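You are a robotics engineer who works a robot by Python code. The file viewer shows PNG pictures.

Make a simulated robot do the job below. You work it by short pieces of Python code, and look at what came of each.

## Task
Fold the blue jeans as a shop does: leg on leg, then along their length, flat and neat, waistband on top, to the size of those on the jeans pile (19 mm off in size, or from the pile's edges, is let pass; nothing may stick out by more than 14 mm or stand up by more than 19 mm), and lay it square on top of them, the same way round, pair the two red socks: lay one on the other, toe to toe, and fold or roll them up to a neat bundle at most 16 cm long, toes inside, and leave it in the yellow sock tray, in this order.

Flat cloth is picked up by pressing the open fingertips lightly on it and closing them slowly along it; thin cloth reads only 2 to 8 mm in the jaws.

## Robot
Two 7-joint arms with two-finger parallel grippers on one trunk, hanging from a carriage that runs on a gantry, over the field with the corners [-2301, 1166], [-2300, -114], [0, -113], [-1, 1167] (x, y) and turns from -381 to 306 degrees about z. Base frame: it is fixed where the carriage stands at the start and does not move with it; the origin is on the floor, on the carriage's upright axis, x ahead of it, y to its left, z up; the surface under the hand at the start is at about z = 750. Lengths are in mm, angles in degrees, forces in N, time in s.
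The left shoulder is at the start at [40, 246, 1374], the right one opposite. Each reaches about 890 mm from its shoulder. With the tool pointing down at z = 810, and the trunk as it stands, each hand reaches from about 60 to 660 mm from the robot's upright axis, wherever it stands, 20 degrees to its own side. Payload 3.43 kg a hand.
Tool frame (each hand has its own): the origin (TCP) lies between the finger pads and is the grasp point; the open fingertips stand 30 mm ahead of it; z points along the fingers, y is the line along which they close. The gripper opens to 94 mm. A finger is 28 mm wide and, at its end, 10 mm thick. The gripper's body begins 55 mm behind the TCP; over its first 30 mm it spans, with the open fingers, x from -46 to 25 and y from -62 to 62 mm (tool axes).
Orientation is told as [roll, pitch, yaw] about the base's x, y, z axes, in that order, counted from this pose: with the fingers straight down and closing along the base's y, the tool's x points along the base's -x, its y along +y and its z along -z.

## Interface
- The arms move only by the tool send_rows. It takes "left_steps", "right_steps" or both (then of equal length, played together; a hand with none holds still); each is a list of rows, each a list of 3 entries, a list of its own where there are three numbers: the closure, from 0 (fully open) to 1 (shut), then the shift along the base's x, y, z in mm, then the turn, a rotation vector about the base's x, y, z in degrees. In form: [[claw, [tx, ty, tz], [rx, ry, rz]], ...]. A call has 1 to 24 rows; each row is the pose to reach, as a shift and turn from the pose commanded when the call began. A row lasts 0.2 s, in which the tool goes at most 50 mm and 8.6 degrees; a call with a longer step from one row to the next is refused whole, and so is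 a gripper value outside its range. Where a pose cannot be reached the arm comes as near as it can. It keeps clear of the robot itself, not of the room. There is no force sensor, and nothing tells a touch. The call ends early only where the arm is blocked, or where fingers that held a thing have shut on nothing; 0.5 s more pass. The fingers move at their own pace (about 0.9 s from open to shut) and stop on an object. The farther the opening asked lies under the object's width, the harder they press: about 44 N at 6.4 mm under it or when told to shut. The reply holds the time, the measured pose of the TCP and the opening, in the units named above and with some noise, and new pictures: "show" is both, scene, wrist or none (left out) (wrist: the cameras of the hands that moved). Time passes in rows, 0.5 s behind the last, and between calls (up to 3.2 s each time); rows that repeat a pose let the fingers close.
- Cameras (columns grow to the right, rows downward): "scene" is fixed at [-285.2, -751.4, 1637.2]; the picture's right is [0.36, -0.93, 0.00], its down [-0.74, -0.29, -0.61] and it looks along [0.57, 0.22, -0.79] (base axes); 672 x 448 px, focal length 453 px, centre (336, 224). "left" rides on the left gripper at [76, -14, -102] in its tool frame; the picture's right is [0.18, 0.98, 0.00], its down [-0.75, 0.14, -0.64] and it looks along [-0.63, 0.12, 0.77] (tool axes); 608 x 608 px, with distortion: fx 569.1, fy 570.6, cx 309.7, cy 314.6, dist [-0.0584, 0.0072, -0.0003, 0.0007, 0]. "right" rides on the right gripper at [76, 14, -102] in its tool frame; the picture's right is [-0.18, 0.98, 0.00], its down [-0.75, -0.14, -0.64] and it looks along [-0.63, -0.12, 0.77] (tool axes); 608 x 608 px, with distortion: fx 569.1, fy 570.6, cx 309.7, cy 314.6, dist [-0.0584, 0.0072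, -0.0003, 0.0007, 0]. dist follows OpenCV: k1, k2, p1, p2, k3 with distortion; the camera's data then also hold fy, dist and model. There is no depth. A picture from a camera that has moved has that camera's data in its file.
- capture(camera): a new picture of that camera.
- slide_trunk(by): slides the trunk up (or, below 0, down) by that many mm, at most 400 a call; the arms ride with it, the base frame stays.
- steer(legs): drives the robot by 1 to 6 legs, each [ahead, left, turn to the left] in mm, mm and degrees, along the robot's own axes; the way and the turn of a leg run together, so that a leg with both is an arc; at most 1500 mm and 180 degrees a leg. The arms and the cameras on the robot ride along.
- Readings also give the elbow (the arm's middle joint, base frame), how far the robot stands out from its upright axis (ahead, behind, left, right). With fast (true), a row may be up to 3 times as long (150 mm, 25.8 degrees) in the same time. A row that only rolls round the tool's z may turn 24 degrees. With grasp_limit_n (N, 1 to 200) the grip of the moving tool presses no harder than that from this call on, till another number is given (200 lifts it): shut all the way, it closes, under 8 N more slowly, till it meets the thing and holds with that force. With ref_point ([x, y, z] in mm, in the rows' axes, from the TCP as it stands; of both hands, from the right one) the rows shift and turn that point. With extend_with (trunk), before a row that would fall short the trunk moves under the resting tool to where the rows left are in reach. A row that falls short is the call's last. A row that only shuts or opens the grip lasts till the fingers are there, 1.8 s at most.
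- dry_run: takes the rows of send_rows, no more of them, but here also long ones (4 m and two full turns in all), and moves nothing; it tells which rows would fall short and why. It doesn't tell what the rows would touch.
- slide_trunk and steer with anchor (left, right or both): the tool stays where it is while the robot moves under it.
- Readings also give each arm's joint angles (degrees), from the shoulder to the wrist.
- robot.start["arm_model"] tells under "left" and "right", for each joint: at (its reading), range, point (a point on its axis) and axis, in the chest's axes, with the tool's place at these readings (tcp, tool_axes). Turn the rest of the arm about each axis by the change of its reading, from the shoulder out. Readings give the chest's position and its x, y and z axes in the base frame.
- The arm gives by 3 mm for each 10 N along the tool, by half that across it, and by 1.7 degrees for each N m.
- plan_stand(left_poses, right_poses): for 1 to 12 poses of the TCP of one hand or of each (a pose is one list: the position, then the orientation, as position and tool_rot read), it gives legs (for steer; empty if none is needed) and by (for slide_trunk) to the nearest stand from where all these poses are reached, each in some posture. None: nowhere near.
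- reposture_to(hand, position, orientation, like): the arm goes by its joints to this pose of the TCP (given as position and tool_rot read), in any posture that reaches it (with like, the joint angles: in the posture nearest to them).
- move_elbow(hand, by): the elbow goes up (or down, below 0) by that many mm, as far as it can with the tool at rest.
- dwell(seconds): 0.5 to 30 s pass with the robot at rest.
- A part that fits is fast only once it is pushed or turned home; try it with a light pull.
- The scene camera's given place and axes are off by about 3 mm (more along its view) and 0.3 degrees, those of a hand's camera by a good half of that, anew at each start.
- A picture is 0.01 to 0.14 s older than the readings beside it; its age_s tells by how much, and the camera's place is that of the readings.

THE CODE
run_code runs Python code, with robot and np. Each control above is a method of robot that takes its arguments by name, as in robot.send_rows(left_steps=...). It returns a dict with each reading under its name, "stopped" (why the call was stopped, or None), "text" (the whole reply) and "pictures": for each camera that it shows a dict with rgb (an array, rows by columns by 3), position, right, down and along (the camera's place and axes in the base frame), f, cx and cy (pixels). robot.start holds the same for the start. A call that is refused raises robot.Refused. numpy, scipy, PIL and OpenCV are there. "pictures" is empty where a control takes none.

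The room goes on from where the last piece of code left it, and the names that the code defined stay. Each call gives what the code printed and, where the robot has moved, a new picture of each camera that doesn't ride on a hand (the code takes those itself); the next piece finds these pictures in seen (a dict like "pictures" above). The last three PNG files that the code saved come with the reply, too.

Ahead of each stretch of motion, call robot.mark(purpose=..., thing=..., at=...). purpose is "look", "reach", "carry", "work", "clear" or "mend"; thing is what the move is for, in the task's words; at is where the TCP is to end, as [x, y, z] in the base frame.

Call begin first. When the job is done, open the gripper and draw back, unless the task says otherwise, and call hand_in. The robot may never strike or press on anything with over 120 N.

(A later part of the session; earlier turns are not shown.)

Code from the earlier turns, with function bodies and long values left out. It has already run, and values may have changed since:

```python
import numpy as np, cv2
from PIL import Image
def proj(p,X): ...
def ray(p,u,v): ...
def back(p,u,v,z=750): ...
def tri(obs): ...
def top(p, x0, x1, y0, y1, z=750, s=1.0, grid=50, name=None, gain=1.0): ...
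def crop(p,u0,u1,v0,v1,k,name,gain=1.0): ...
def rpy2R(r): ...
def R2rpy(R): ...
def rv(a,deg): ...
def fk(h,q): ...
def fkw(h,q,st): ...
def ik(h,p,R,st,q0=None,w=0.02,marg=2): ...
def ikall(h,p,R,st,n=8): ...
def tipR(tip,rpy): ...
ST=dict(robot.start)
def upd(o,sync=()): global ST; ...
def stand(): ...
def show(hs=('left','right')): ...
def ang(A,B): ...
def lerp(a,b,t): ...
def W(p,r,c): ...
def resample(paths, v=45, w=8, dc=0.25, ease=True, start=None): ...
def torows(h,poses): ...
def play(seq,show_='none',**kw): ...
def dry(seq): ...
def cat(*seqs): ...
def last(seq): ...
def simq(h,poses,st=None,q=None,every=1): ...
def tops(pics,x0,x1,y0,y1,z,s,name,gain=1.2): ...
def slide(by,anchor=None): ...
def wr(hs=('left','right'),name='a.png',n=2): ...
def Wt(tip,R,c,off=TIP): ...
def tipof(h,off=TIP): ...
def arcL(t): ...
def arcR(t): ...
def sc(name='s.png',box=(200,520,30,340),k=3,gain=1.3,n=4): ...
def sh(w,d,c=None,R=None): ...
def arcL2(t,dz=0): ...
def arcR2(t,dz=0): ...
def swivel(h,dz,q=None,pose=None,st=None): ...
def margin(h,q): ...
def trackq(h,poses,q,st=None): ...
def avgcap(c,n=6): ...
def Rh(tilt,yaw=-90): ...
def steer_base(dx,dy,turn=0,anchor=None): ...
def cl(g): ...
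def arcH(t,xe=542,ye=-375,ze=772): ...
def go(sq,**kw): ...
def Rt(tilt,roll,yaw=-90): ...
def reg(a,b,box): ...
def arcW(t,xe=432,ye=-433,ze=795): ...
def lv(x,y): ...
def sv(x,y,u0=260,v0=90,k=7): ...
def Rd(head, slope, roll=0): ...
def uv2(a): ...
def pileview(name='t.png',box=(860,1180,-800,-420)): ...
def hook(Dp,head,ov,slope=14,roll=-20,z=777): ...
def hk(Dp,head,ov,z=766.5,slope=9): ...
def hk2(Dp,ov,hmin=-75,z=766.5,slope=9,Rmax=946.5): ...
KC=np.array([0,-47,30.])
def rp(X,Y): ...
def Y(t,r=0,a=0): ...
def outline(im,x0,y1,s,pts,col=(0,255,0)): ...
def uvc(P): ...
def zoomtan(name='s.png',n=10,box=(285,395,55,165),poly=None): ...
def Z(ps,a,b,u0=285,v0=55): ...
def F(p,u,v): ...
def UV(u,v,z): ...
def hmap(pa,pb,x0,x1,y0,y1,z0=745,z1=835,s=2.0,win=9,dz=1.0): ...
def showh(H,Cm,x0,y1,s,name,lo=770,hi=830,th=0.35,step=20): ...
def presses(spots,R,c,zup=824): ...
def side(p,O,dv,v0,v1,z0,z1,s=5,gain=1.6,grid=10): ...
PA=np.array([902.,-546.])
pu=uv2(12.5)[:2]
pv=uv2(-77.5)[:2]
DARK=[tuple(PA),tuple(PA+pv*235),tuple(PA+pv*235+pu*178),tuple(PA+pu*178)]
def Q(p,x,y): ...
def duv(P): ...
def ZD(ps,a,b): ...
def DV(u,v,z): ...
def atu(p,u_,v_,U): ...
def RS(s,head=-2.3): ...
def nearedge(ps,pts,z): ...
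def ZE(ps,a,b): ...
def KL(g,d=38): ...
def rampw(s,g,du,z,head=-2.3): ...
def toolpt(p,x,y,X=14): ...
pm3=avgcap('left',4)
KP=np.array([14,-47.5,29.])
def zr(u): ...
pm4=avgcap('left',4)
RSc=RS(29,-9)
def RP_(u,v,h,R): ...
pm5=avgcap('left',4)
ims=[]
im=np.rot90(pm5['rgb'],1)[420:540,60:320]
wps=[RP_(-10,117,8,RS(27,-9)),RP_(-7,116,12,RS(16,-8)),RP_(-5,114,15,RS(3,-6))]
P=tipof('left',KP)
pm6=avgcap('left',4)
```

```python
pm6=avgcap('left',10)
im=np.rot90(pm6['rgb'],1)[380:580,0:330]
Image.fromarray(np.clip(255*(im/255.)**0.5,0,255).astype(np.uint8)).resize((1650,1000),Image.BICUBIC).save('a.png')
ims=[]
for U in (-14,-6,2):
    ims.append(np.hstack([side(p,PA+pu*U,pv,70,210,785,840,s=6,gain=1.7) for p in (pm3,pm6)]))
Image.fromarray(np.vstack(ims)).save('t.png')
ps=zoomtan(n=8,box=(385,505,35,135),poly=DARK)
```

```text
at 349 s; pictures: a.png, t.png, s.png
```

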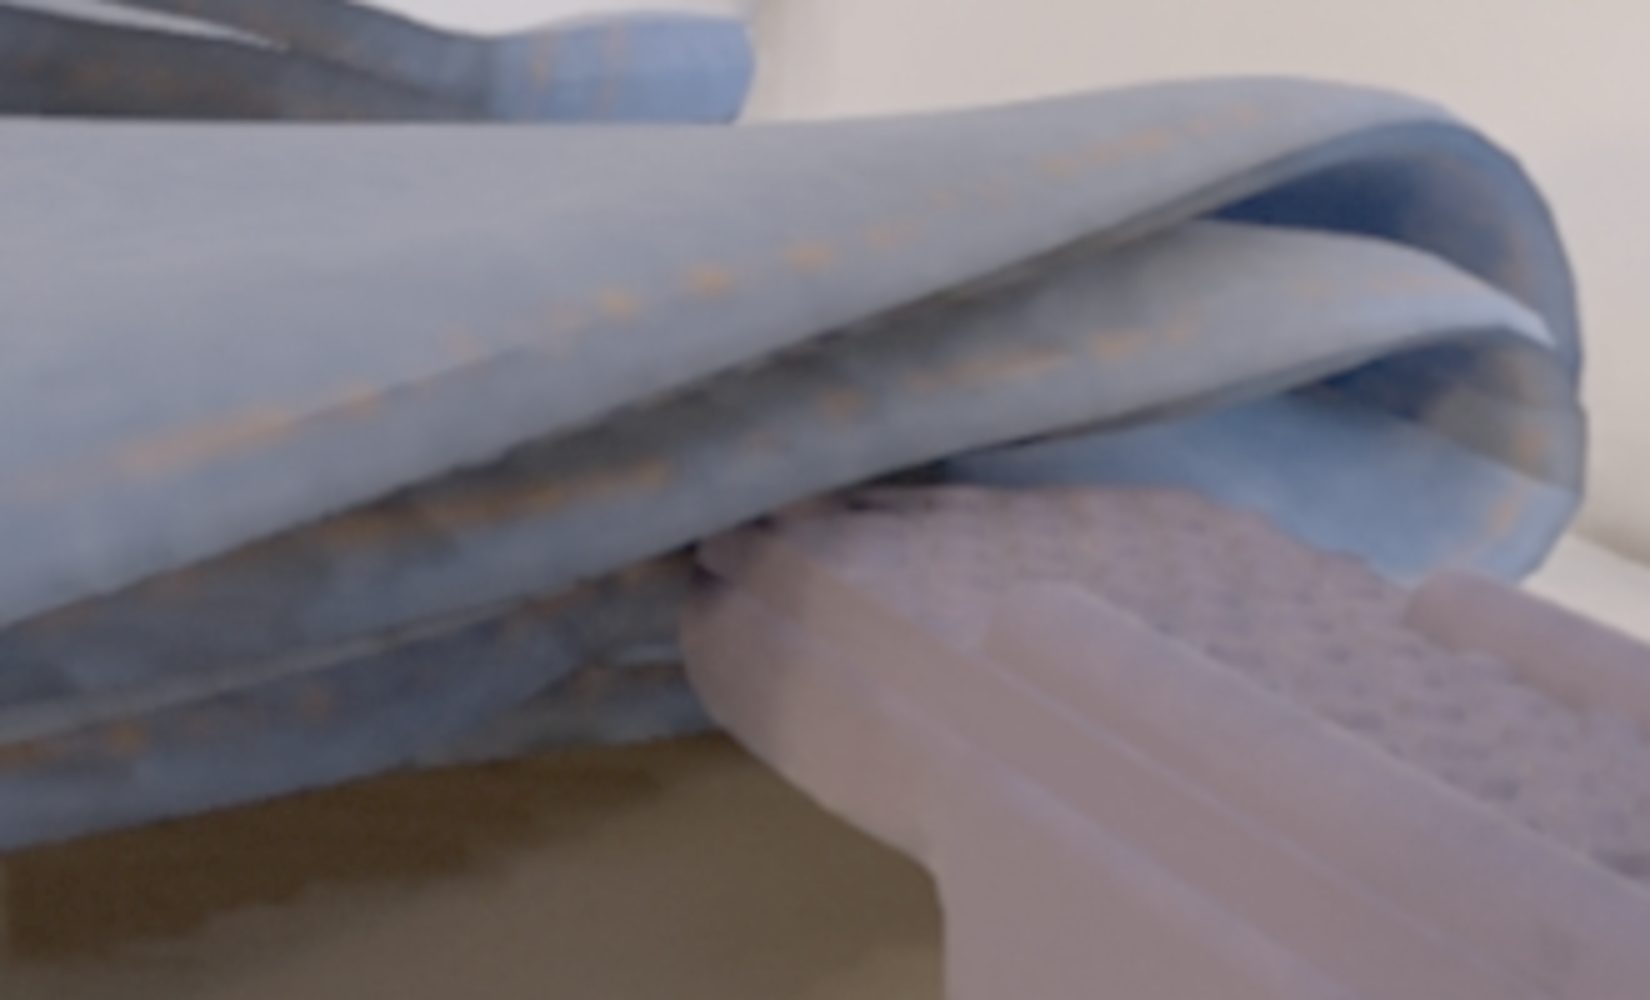

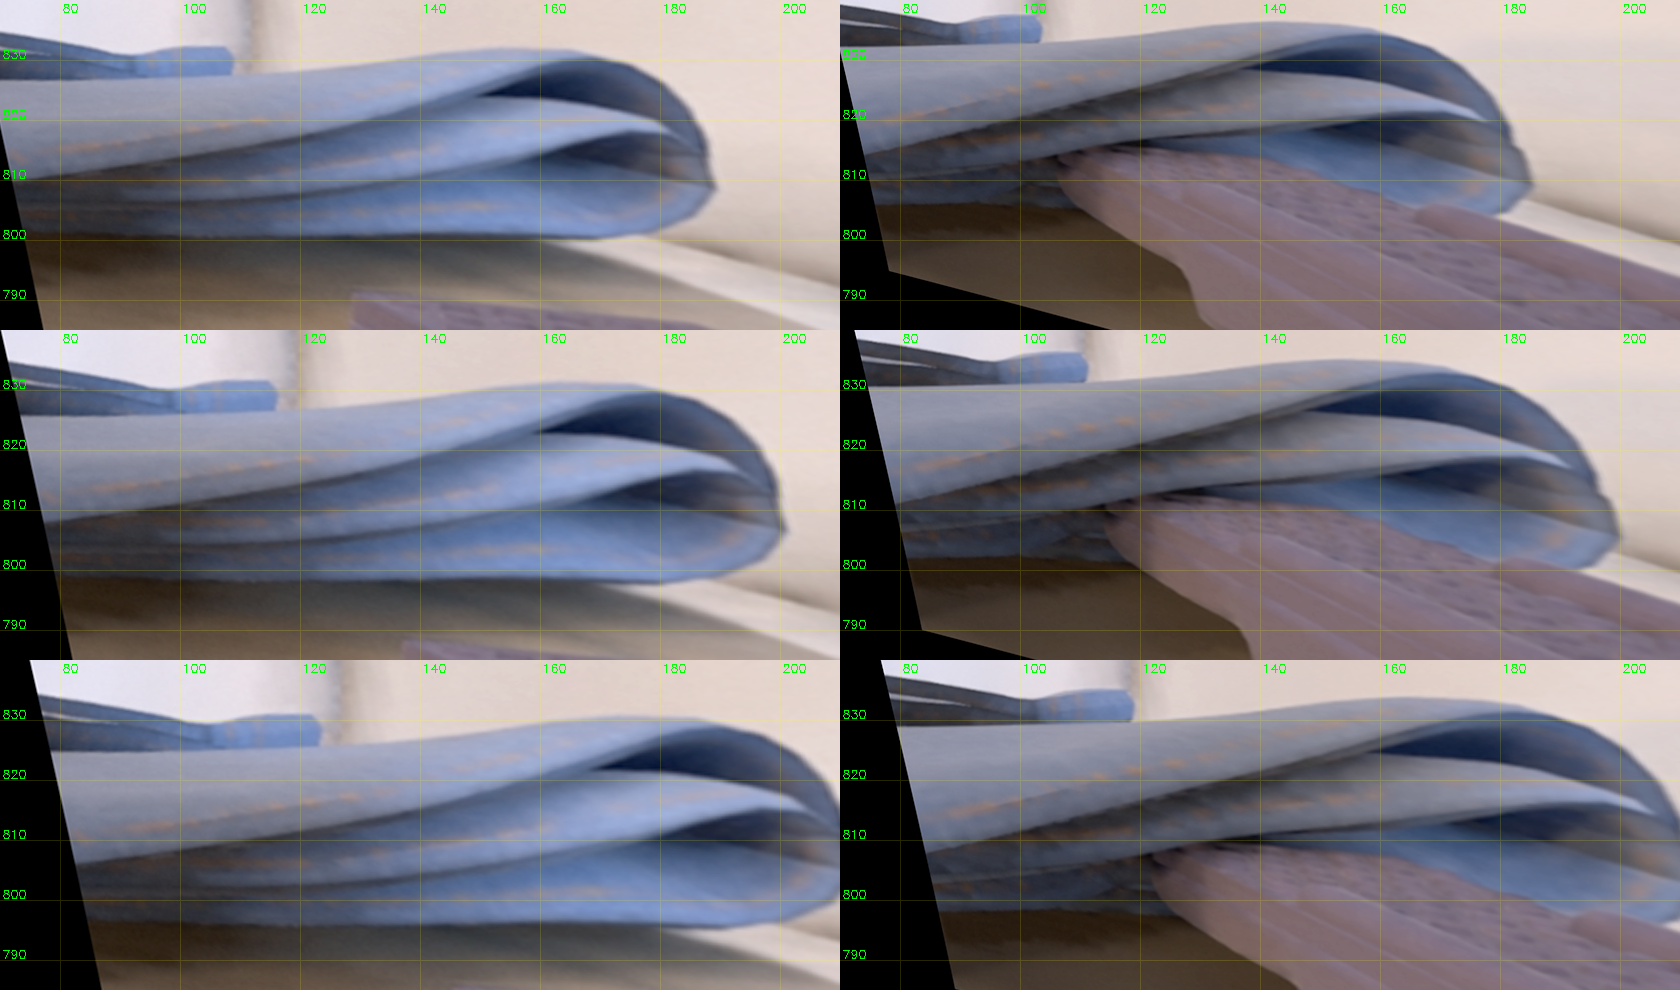

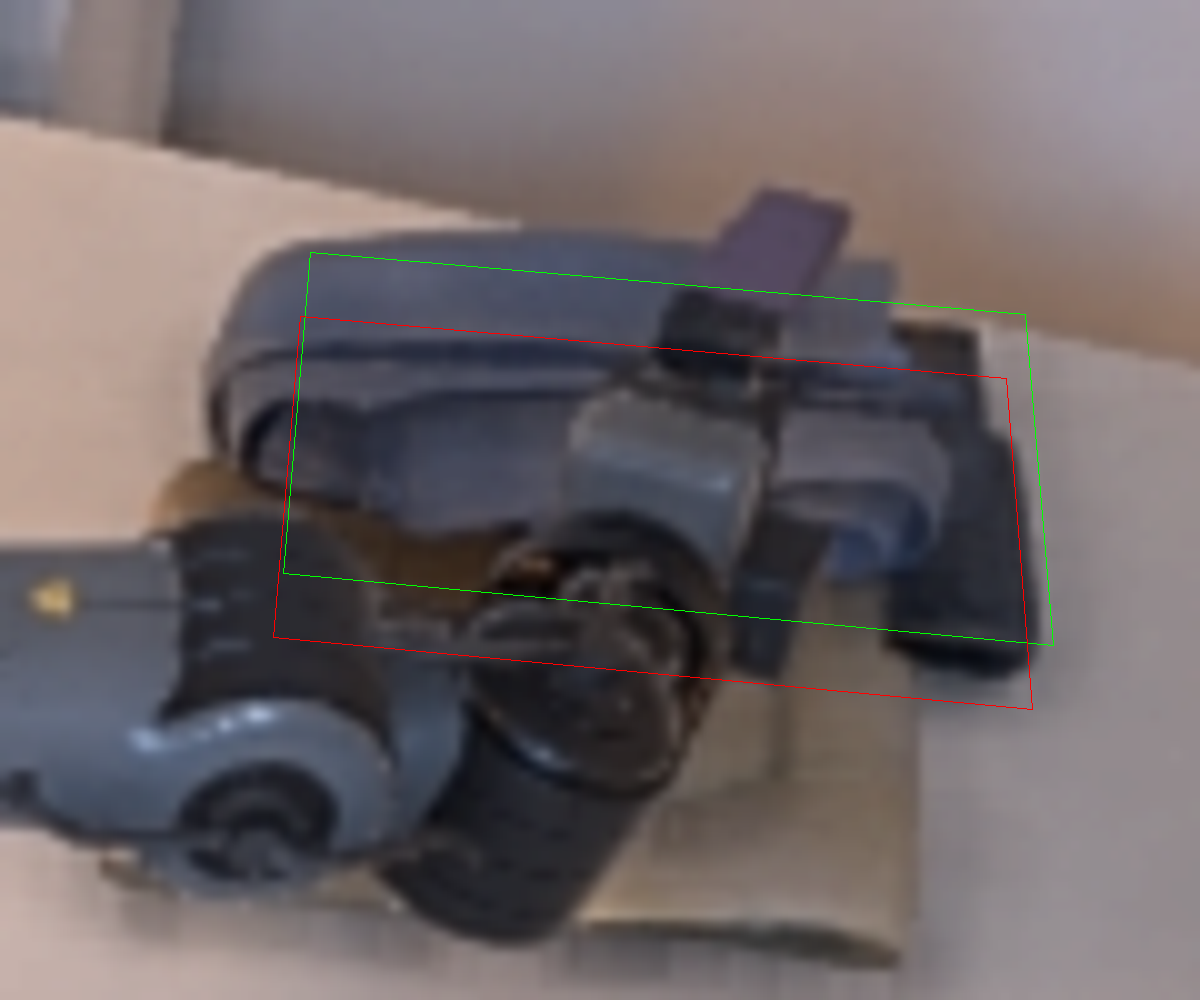

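```python
robot.mark(purpose='mend',thing='blue jeans',at=[822,-470,850])
wps=[RP_(-30,112,17,RS(3,-6)),Wt(DV(-55,60,812),Rd(-14,3,-90),0,KP),Wt(DV(-58,-45,806),Rd(-30,3,-90),0,KP),Wt(DV(-42,-85,795),Rd(-38,2,-90),0,KP)]
o=go(resample({'left':wps},v=[8,25,28,18],w=5)); show(['left'])
pm7=avgcap('left',6); Image.fromarray(np.clip(255*(np.rot90(pm7['rgb'],1)/255.)**0.6,0,255).astype(np.uint8)).resize((1216,1216),Image.BICUBIC).save('a.png')
print(duv(pm7['position']))
ps=zoomtan(n=8,box=(385,505,35,135),poly=DARK)
```

```text
dry 14 every row is in reach
t 352.5 stopped None stand [  -0.  -110.1  958.5 -100.8]
  left [812.8, -465.7, 843.9] [87.7, 0.0, -128.3] gap 93.9 err [0.4 0.6 0.4] q [60.4, 129.5, -105.3, 105.5, 32.3, -38.1, 12.3] el [542.0, -80.0, 1046.0]
[ -75.4 -225.4  833. ]
at 352 s; pictures: scene, a.png, s.png
```

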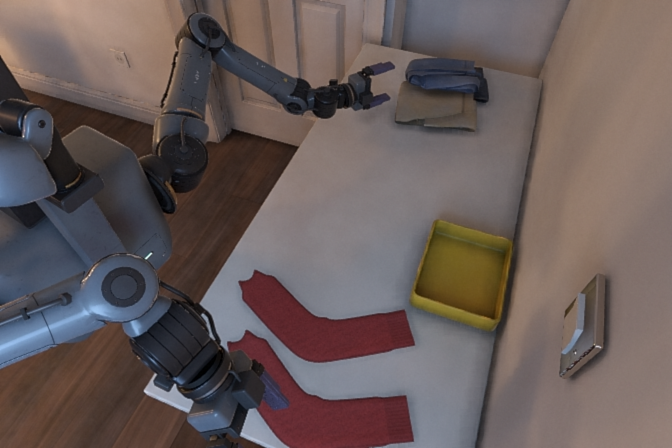

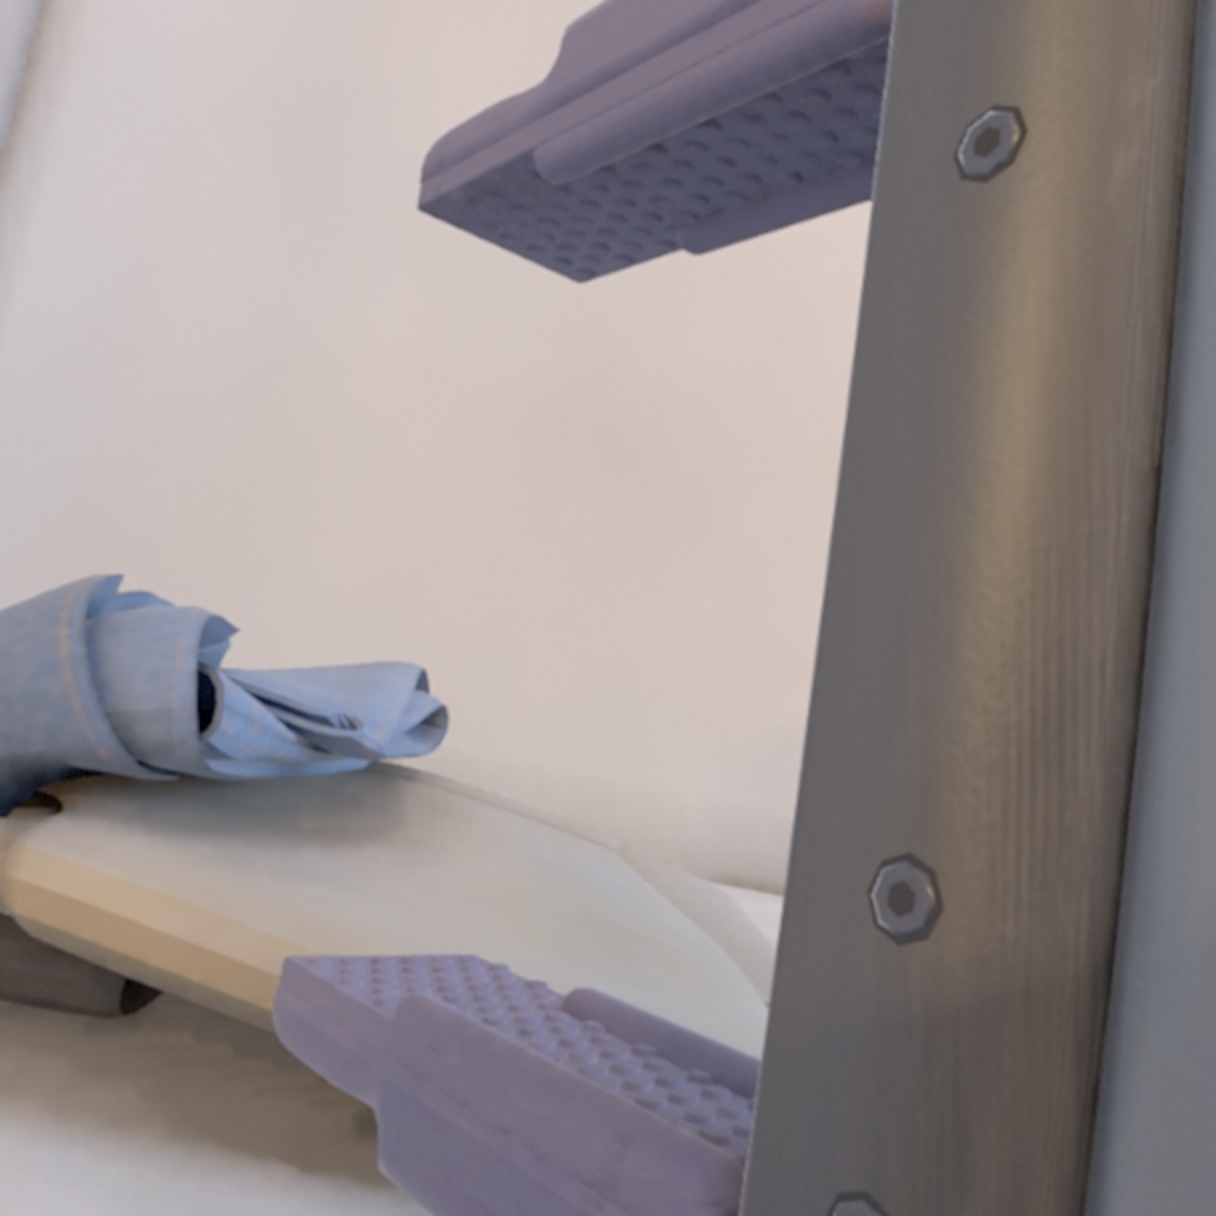

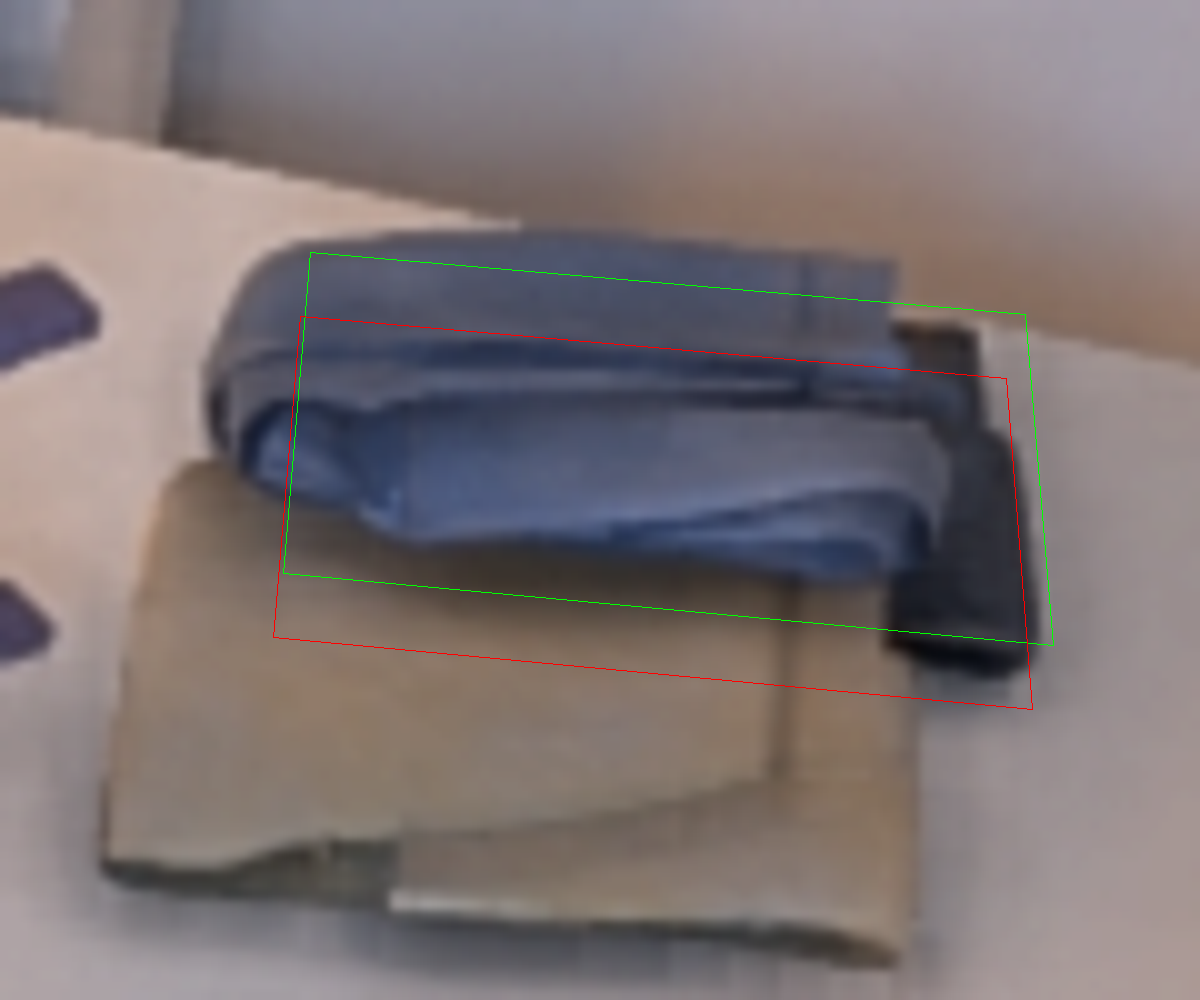

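```python
def side_u(p,V,u0=-60,u1=110,z0=760,z1=865,s=6):
    im=side(p,PA+pv*V,pu,u0,u1,z0,z1,s=s,gain=1.5)
    pts=[(-138-4.2,774.6),(33,805.5),(37.3,781.2),(0,774.7)]
    cv2.polylines(im,[np.array([[(u-u0)*s,(z1-z)*s] for u,z in pts]).round().astype(np.int32)],False,(255,0,0),1)
    return im
Image.fromarray(np.vstack([side_u(pm7,V) for V in (-25,0)])).save('t.png')
im=np.rot90(pm7['rgb'],1)[270:430,0:250]
Image.fromarray(np.clip(255*(im/255.)**0.8,0,255).astype(np.uint8)).resize((1500,960),Image.BICUBIC).save('a.png')
```

```text
at 352 s; pictures: t.png, a.png
```

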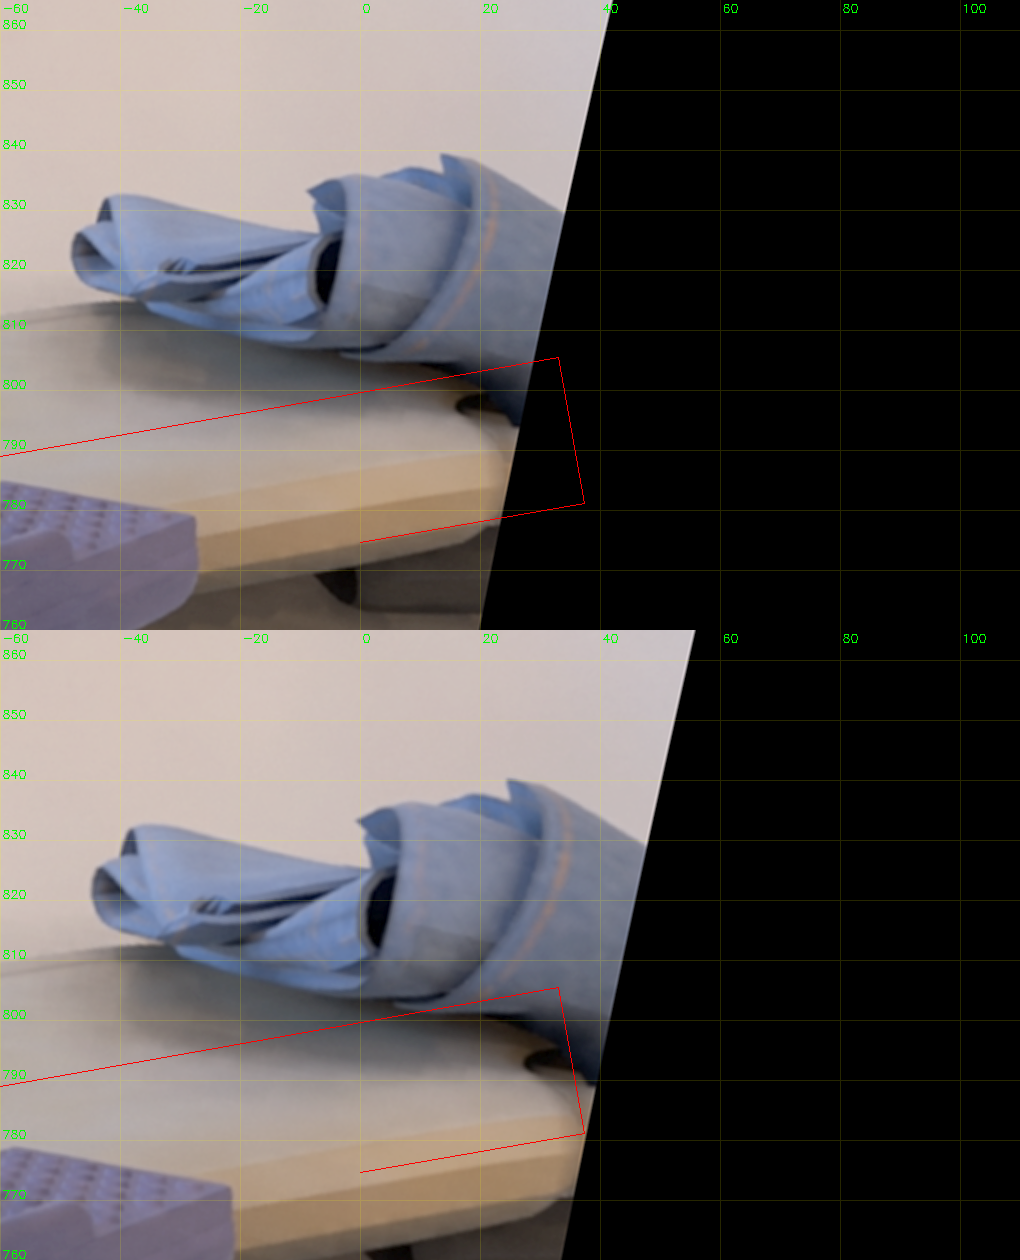

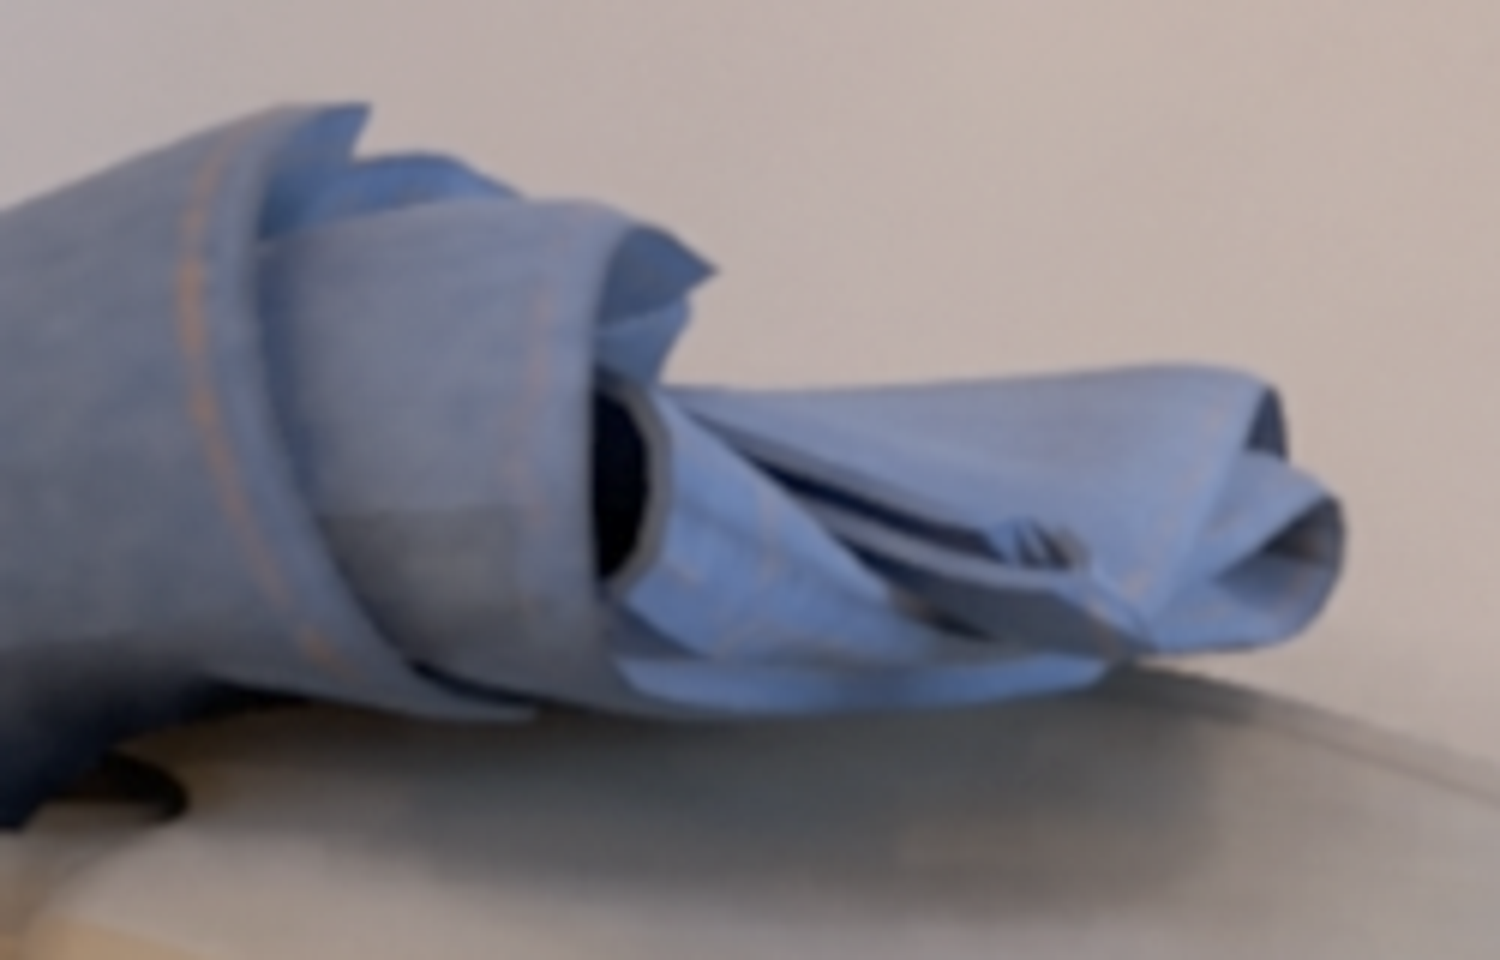

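```python
robot.mark(purpose='mend',thing='blue jeans',at=[937,-436,822])
RF=Rd(-77.5,4,-90)
wps=[Wt(DV(5,-92,790),Rd(-58,3,-90),0,KC),Wt(DV(58,-72,774),RF,0,KC)]
sq=resample({'left':wps},v=22,w=6)
nx=resample({'left':[Wt(DV(58,-3,772),RF,0,KC),Wt(DV(58,20,790),RF,0,KC),Wt(DV(58,20,822),RF,cl(14),KL(14,0)),Wt(DV(-72,15,800),RF,cl(14),KL(14,0))]},start=last(sq))
dry(cat(sq,nx)); simq('left',cat(sq,nx)['left'],every=3)
o=go(sq); show(['left'])
pm8=avgcap('left',6); Image.fromarray(np.clip(255*(np.rot90(pm8['rgb'],1)/255.)**0.6,0,255).astype(np.uint8)).resize((1216,1216),Image.BICUBIC).save('a.png')
print(duv(pm8['position']))
Image.fromarray(np.vstack([side_u(pm8,V,-40,130,745,850) for V in (-25,0)])).save('t.png')
```

```text
dry 18 left hand would fall short: row 11, 12, 13, 14 (row 11: joint 3 at its end (1 is at the shoulder); short by 11.0 mm and 0.0 degrees; another posture of the arm reaches the last pose; with extend_with the robot looks for a place from which the rows are in reach)
left 0 [ 821. -461.  843.] 0.0 0.0 [  60.  130. -107.  103.   34.  -33.   13.] [ 541.  -79. 1047.]
left 3 [ 872. -432.  839.] 0.0 0.0 [  62.  128. -115.   83.   42.   -2.   22.] [ 546.  -82. 1032.]
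left 6 [ 928. -436.  825.] 0.0 0.0 [  95.  116. -131.   43.   43.   38.   28.] [ 567. -132.  928.]
left 9 [ 951. -499.  821.] 0.0 0.0 [ 131.  106. -141.   21.   16.   56.    5.] [ 567. -220.  893.]
left 12 [ 957. -525.  834.] 1.8 0.4 [ 146.  101. -145.   14.   -3.   58.  -11.] [ 565. -255.  907.]
left 15 [ 891. -536.  820.] 0.0 0.0 [ 114.  118. -114.   56.   -2.   36.  -12.] [ 563. -137.  892.]
left 17 [ 829. -547.  809.] 0.0 0.0 [ 112.  126. -113.   75.   -1.   24.  -14.] [550. -95. 882.]
dry 8 every row is in reach
t 354.7 stopped None stand [  -0.  -109.6  958.5 -100.8]
  left [937.3, -435.7, 822.9] [85.8, 0.1, -167.8] gap 93.9 err [ 0.   1.4 -0.1] q [110.7, 112.2, -138.5, 28.4, 42.4, 50.5, 28.9] el [568.0, -164.0, 898.0]
[ 135.2 -202.5  815.4]
at 355 s; pictures: scene, a.png, t.png
```

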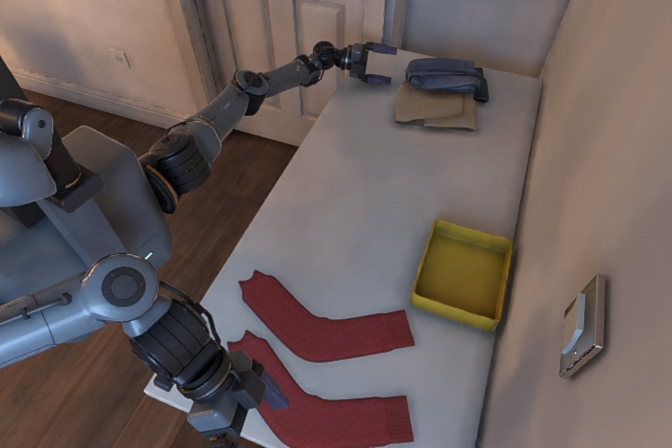

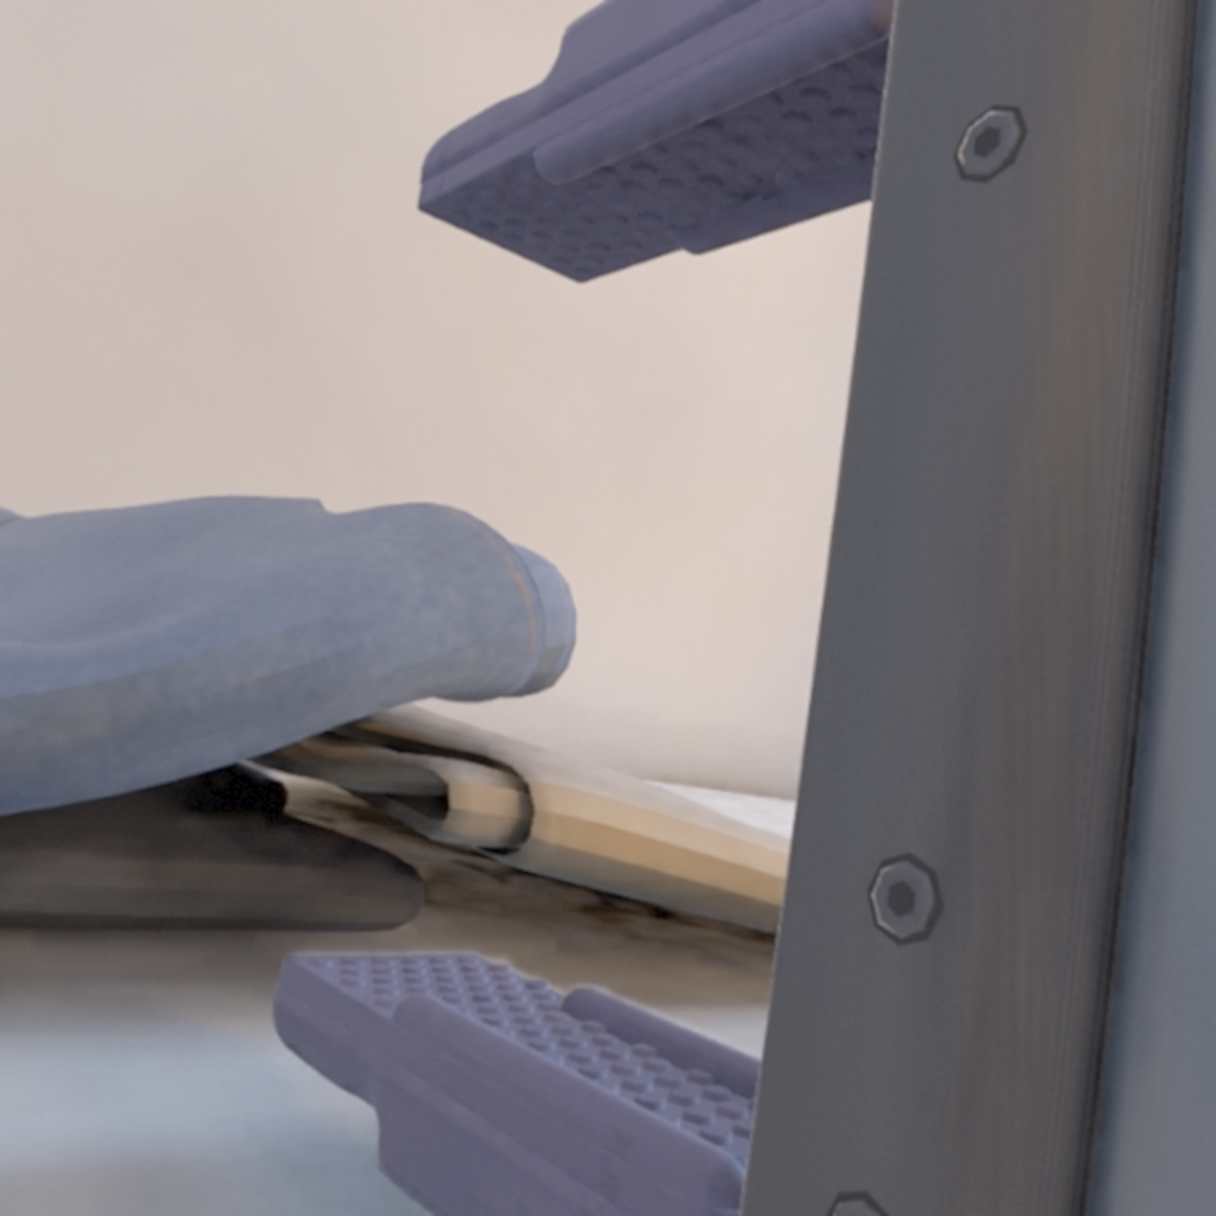

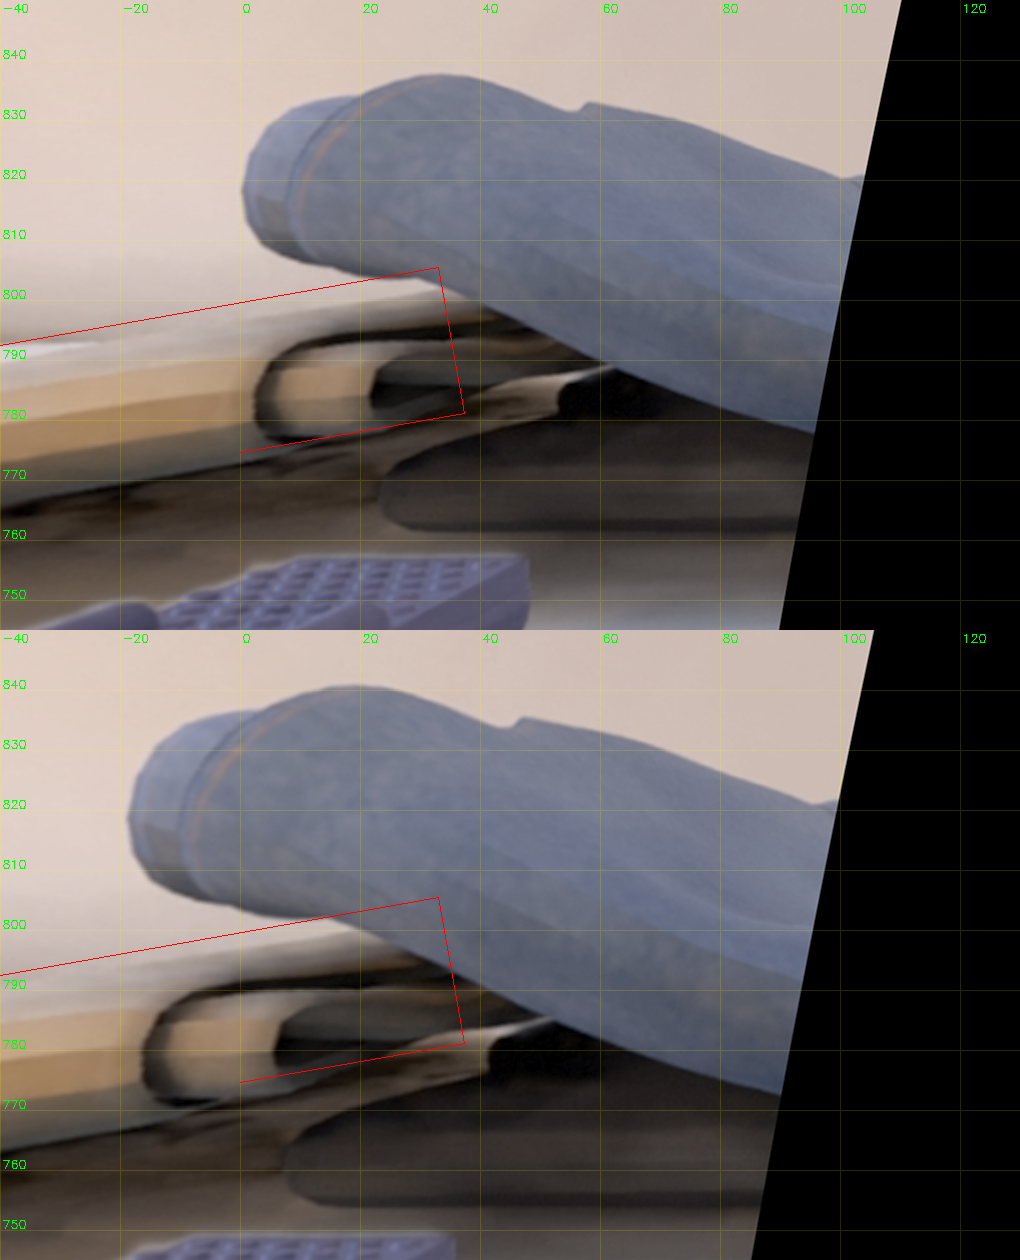

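```python
def RF_(head=-74,slope=5,roll=0): return rv(np.r_[pv,0],roll)@Rd(head,slope,-90)
print((RF_(roll=10)@[1.,0,0]).round(2))
for hd in (-74,-71):
    wps=[Wt(DV(45,-45,778),RF_(hd),0,KC),Wt(DV(46,-8,779),RF_(hd),0,KC),Wt(DV(47,-3,787),RF_(hd),0,KC),Wt(DV(48,19,789),RF_(hd,6),0,KC),Wt(DV(48,19,800),RF_(hd,8),cl(14),KL(14,0)),Wt(DV(44,19,821),RF_(hd,8),cl(14),KL(14,0)),Wt(DV(-72,17,801),RF_(hd,8,10),cl(14),KL(14,0))]
    sq=resample({'left':wps},v=20); dry(sq); w_,mm,ez,qs=trackq('left',sq['left'],ST['left_joint angles']); print(w_,mm,[q.round().tolist() for q in qs[3:10:2]])
```

```text
[0.95 0.27 0.17]
dry 17 every row is in reach
0.02770501406443424 3.289187776216977 [[103.0, 107.0, -138.0, 34.0, 39.0, 37.0, 30.0], [112.0, 103.0, -140.0, 28.0, 31.0, 41.0, 24.0], [116.0, 104.0, -142.0, 28.0, 28.0, 42.0, 21.0], [107.0, 103.0, -139.0, 30.0, 32.0, 39.0, 26.0]]
dry 17 every row is in reach
0.019140987210387164 8.17578415030627 [[91.0, 108.0, -131.0, 40.0, 40.0, 28.0, 31.0], [97.0, 104.0, -133.0, 34.0, 35.0, 32.0, 30.0], [101.0, 104.0, -137.0, 34.0, 34.0, 32.0, 28.0], [93.0, 105.0, -131.0, 37.0, 34.0, 31.0, 29.0]]
at 355 s; pictures: scene
```

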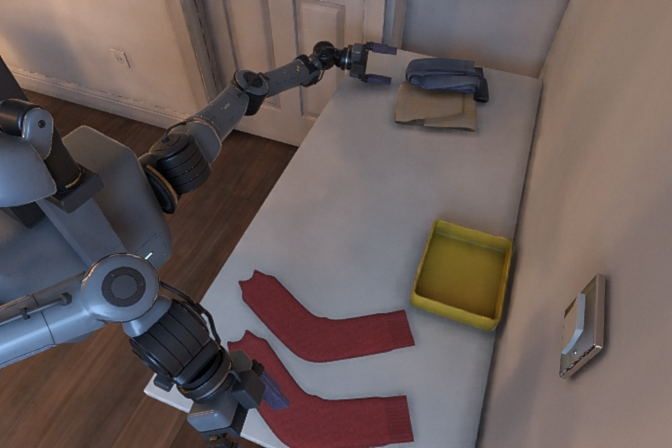

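```python
hd=-74
robot.mark(purpose='mend',thing='blue jeans',at=[950,-525,838])
wps=[Wt(DV(45,-50,778),RF_(hd),0,KC),Wt(DV(46,-8,779),RF_(hd),0,KC),Wt(DV(47,-3,788),RF_(hd),0,KC),Wt(DV(48,21,789.5),RF_(hd,6),0,KC)]
o=go(resample({'left':wps},v=[12,12,6,7])); show(['left'])
pm9=avgcap('left',4); Image.fromarray(np.clip(255*(np.rot90(pm9['rgb'],1)/255.)**0.6,0,255).astype(np.uint8)).resize((1216,1216),Image.BICUBIC).save('a.png')
ps=zoomtan(n=8,box=(385,505,35,135),poly=DARK)
```

```text
dry 13 every row is in reach
t 357.7 stopped None stand [-1.000e-01 -1.101e+02  9.590e+02 -1.008e+02]
  left [946.6, -531.8, 839.4] [83.8, 0.1, -164.0] gap 93.9 err [0.1 0.4 0. ] q [108.9, 105.3, -128.0, 33.0, 19.1, 42.2, 12.6] el [572.0, -204.0, 920.0]
at 358 s; pictures: scene, a.png, s.png
```

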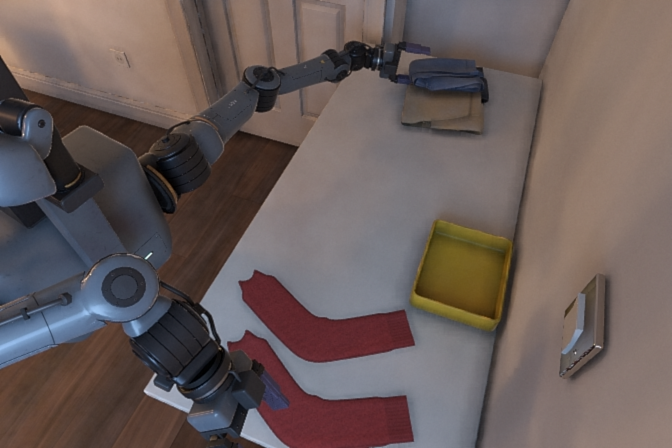

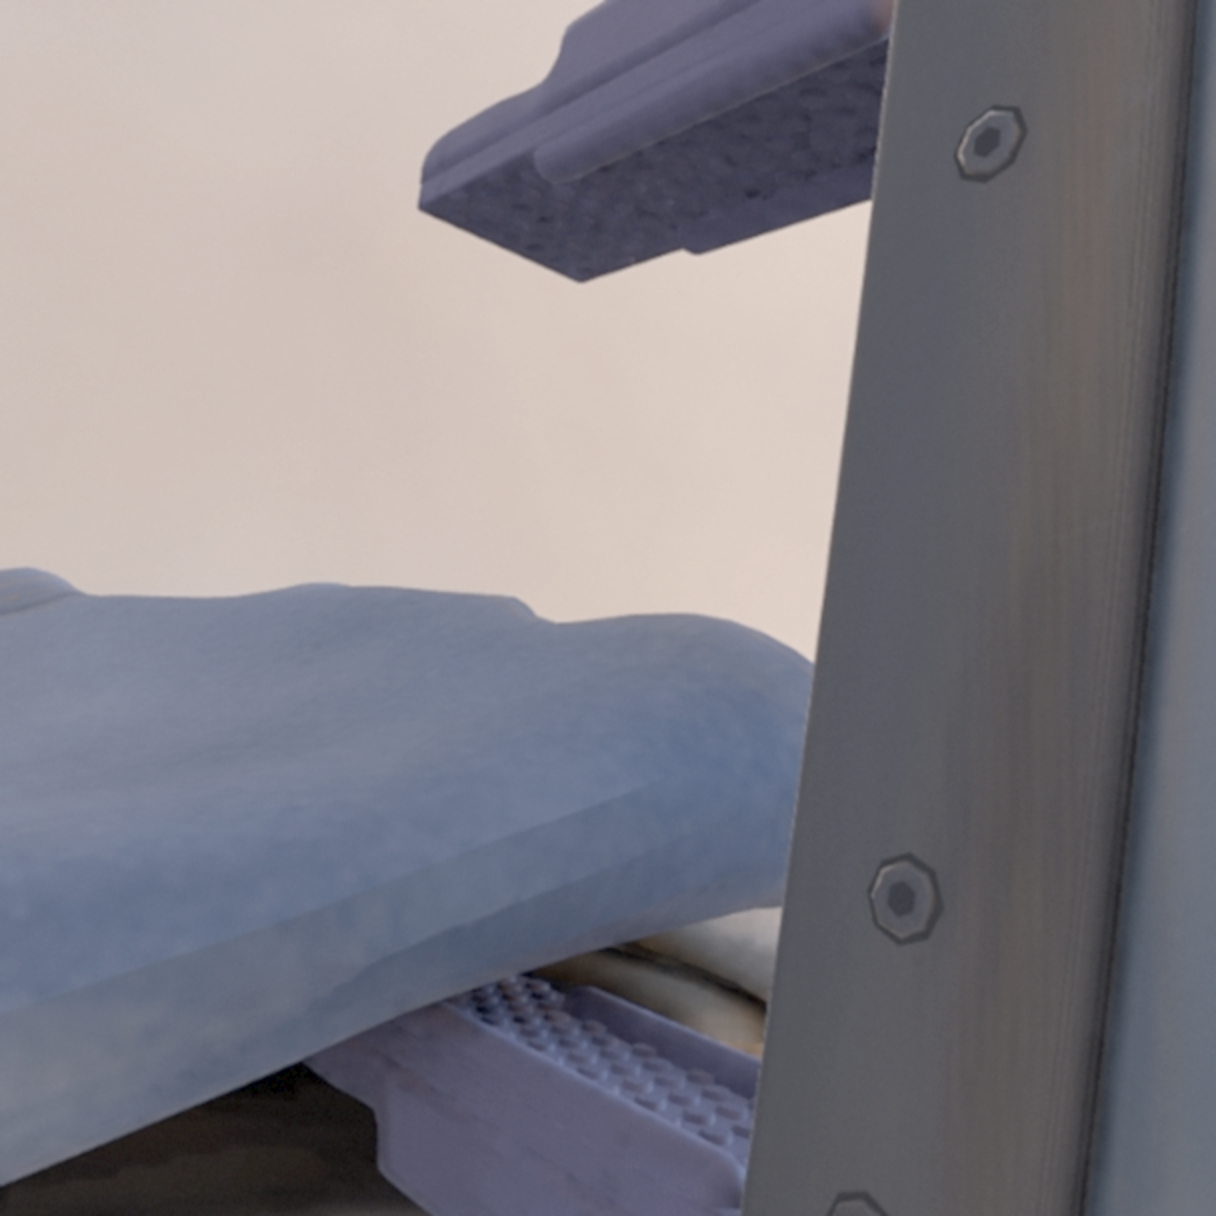

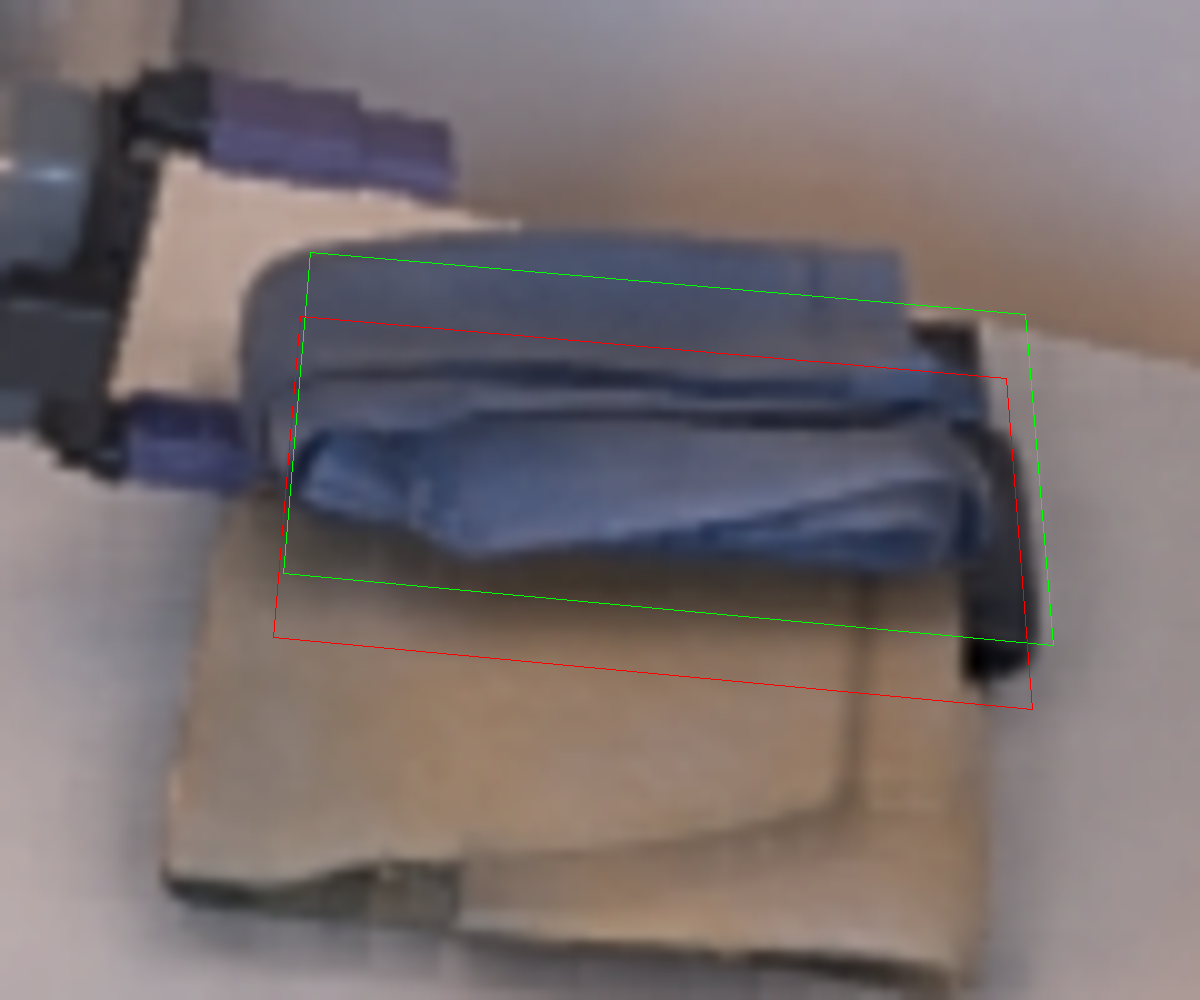

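```python
hd=-75
wps=[Wt(DV(52,22,790),RF_(hd,6),0,KC),Wt(DV(53,31,792),RF_(hd,7),0,KC)]
sq=resample({'left':wps},v=4)
wp2=[Wt(DV(53,31,796),RF_(hd,8),cl(55),KL(55,0)),Wt(DV(53,31,801),RF_(hd,8),cl(12),KL(14,0))]
s2=resample({'left':wp2},v=8,dc=0.09,ease=False,start=last(sq)); s2['left']+=[sh(wp2[-1],[0,0,0],1.0)]
dry(cat(sq,s2))
o=go(cat(sq,s2),grasp_limit_n=16); show(['left'])
pm9=avgcap('left',4); Image.fromarray(np.clip(255*(np.rot90(pm9['rgb'],1)/255.)**0.6,0,255).astype(np.uint8)).resize((1000,1000),Image.BICUBIC).save('a.png')
ps=zoomtan(n=8,box=(385,505,40,140),poly=DARK)
```

```text
dry 16 every row is in reach
dry 16 every row is in reach
t 364.9 stopped None stand [ 2.000e-01 -1.099e+02  9.590e+02 -1.008e+02]
  left [953.5, -536.8, 812.5] [82.1, -0.2, -165.0] gap 16.4 err [0.5 0.2 0.4] q [137.2, 102.3, -144.5, 21.1, 3.9, 50.5, -2.9] el [567.0, -241.0, 902.0]
at 365 s; pictures: scene, a.png, s.png
```

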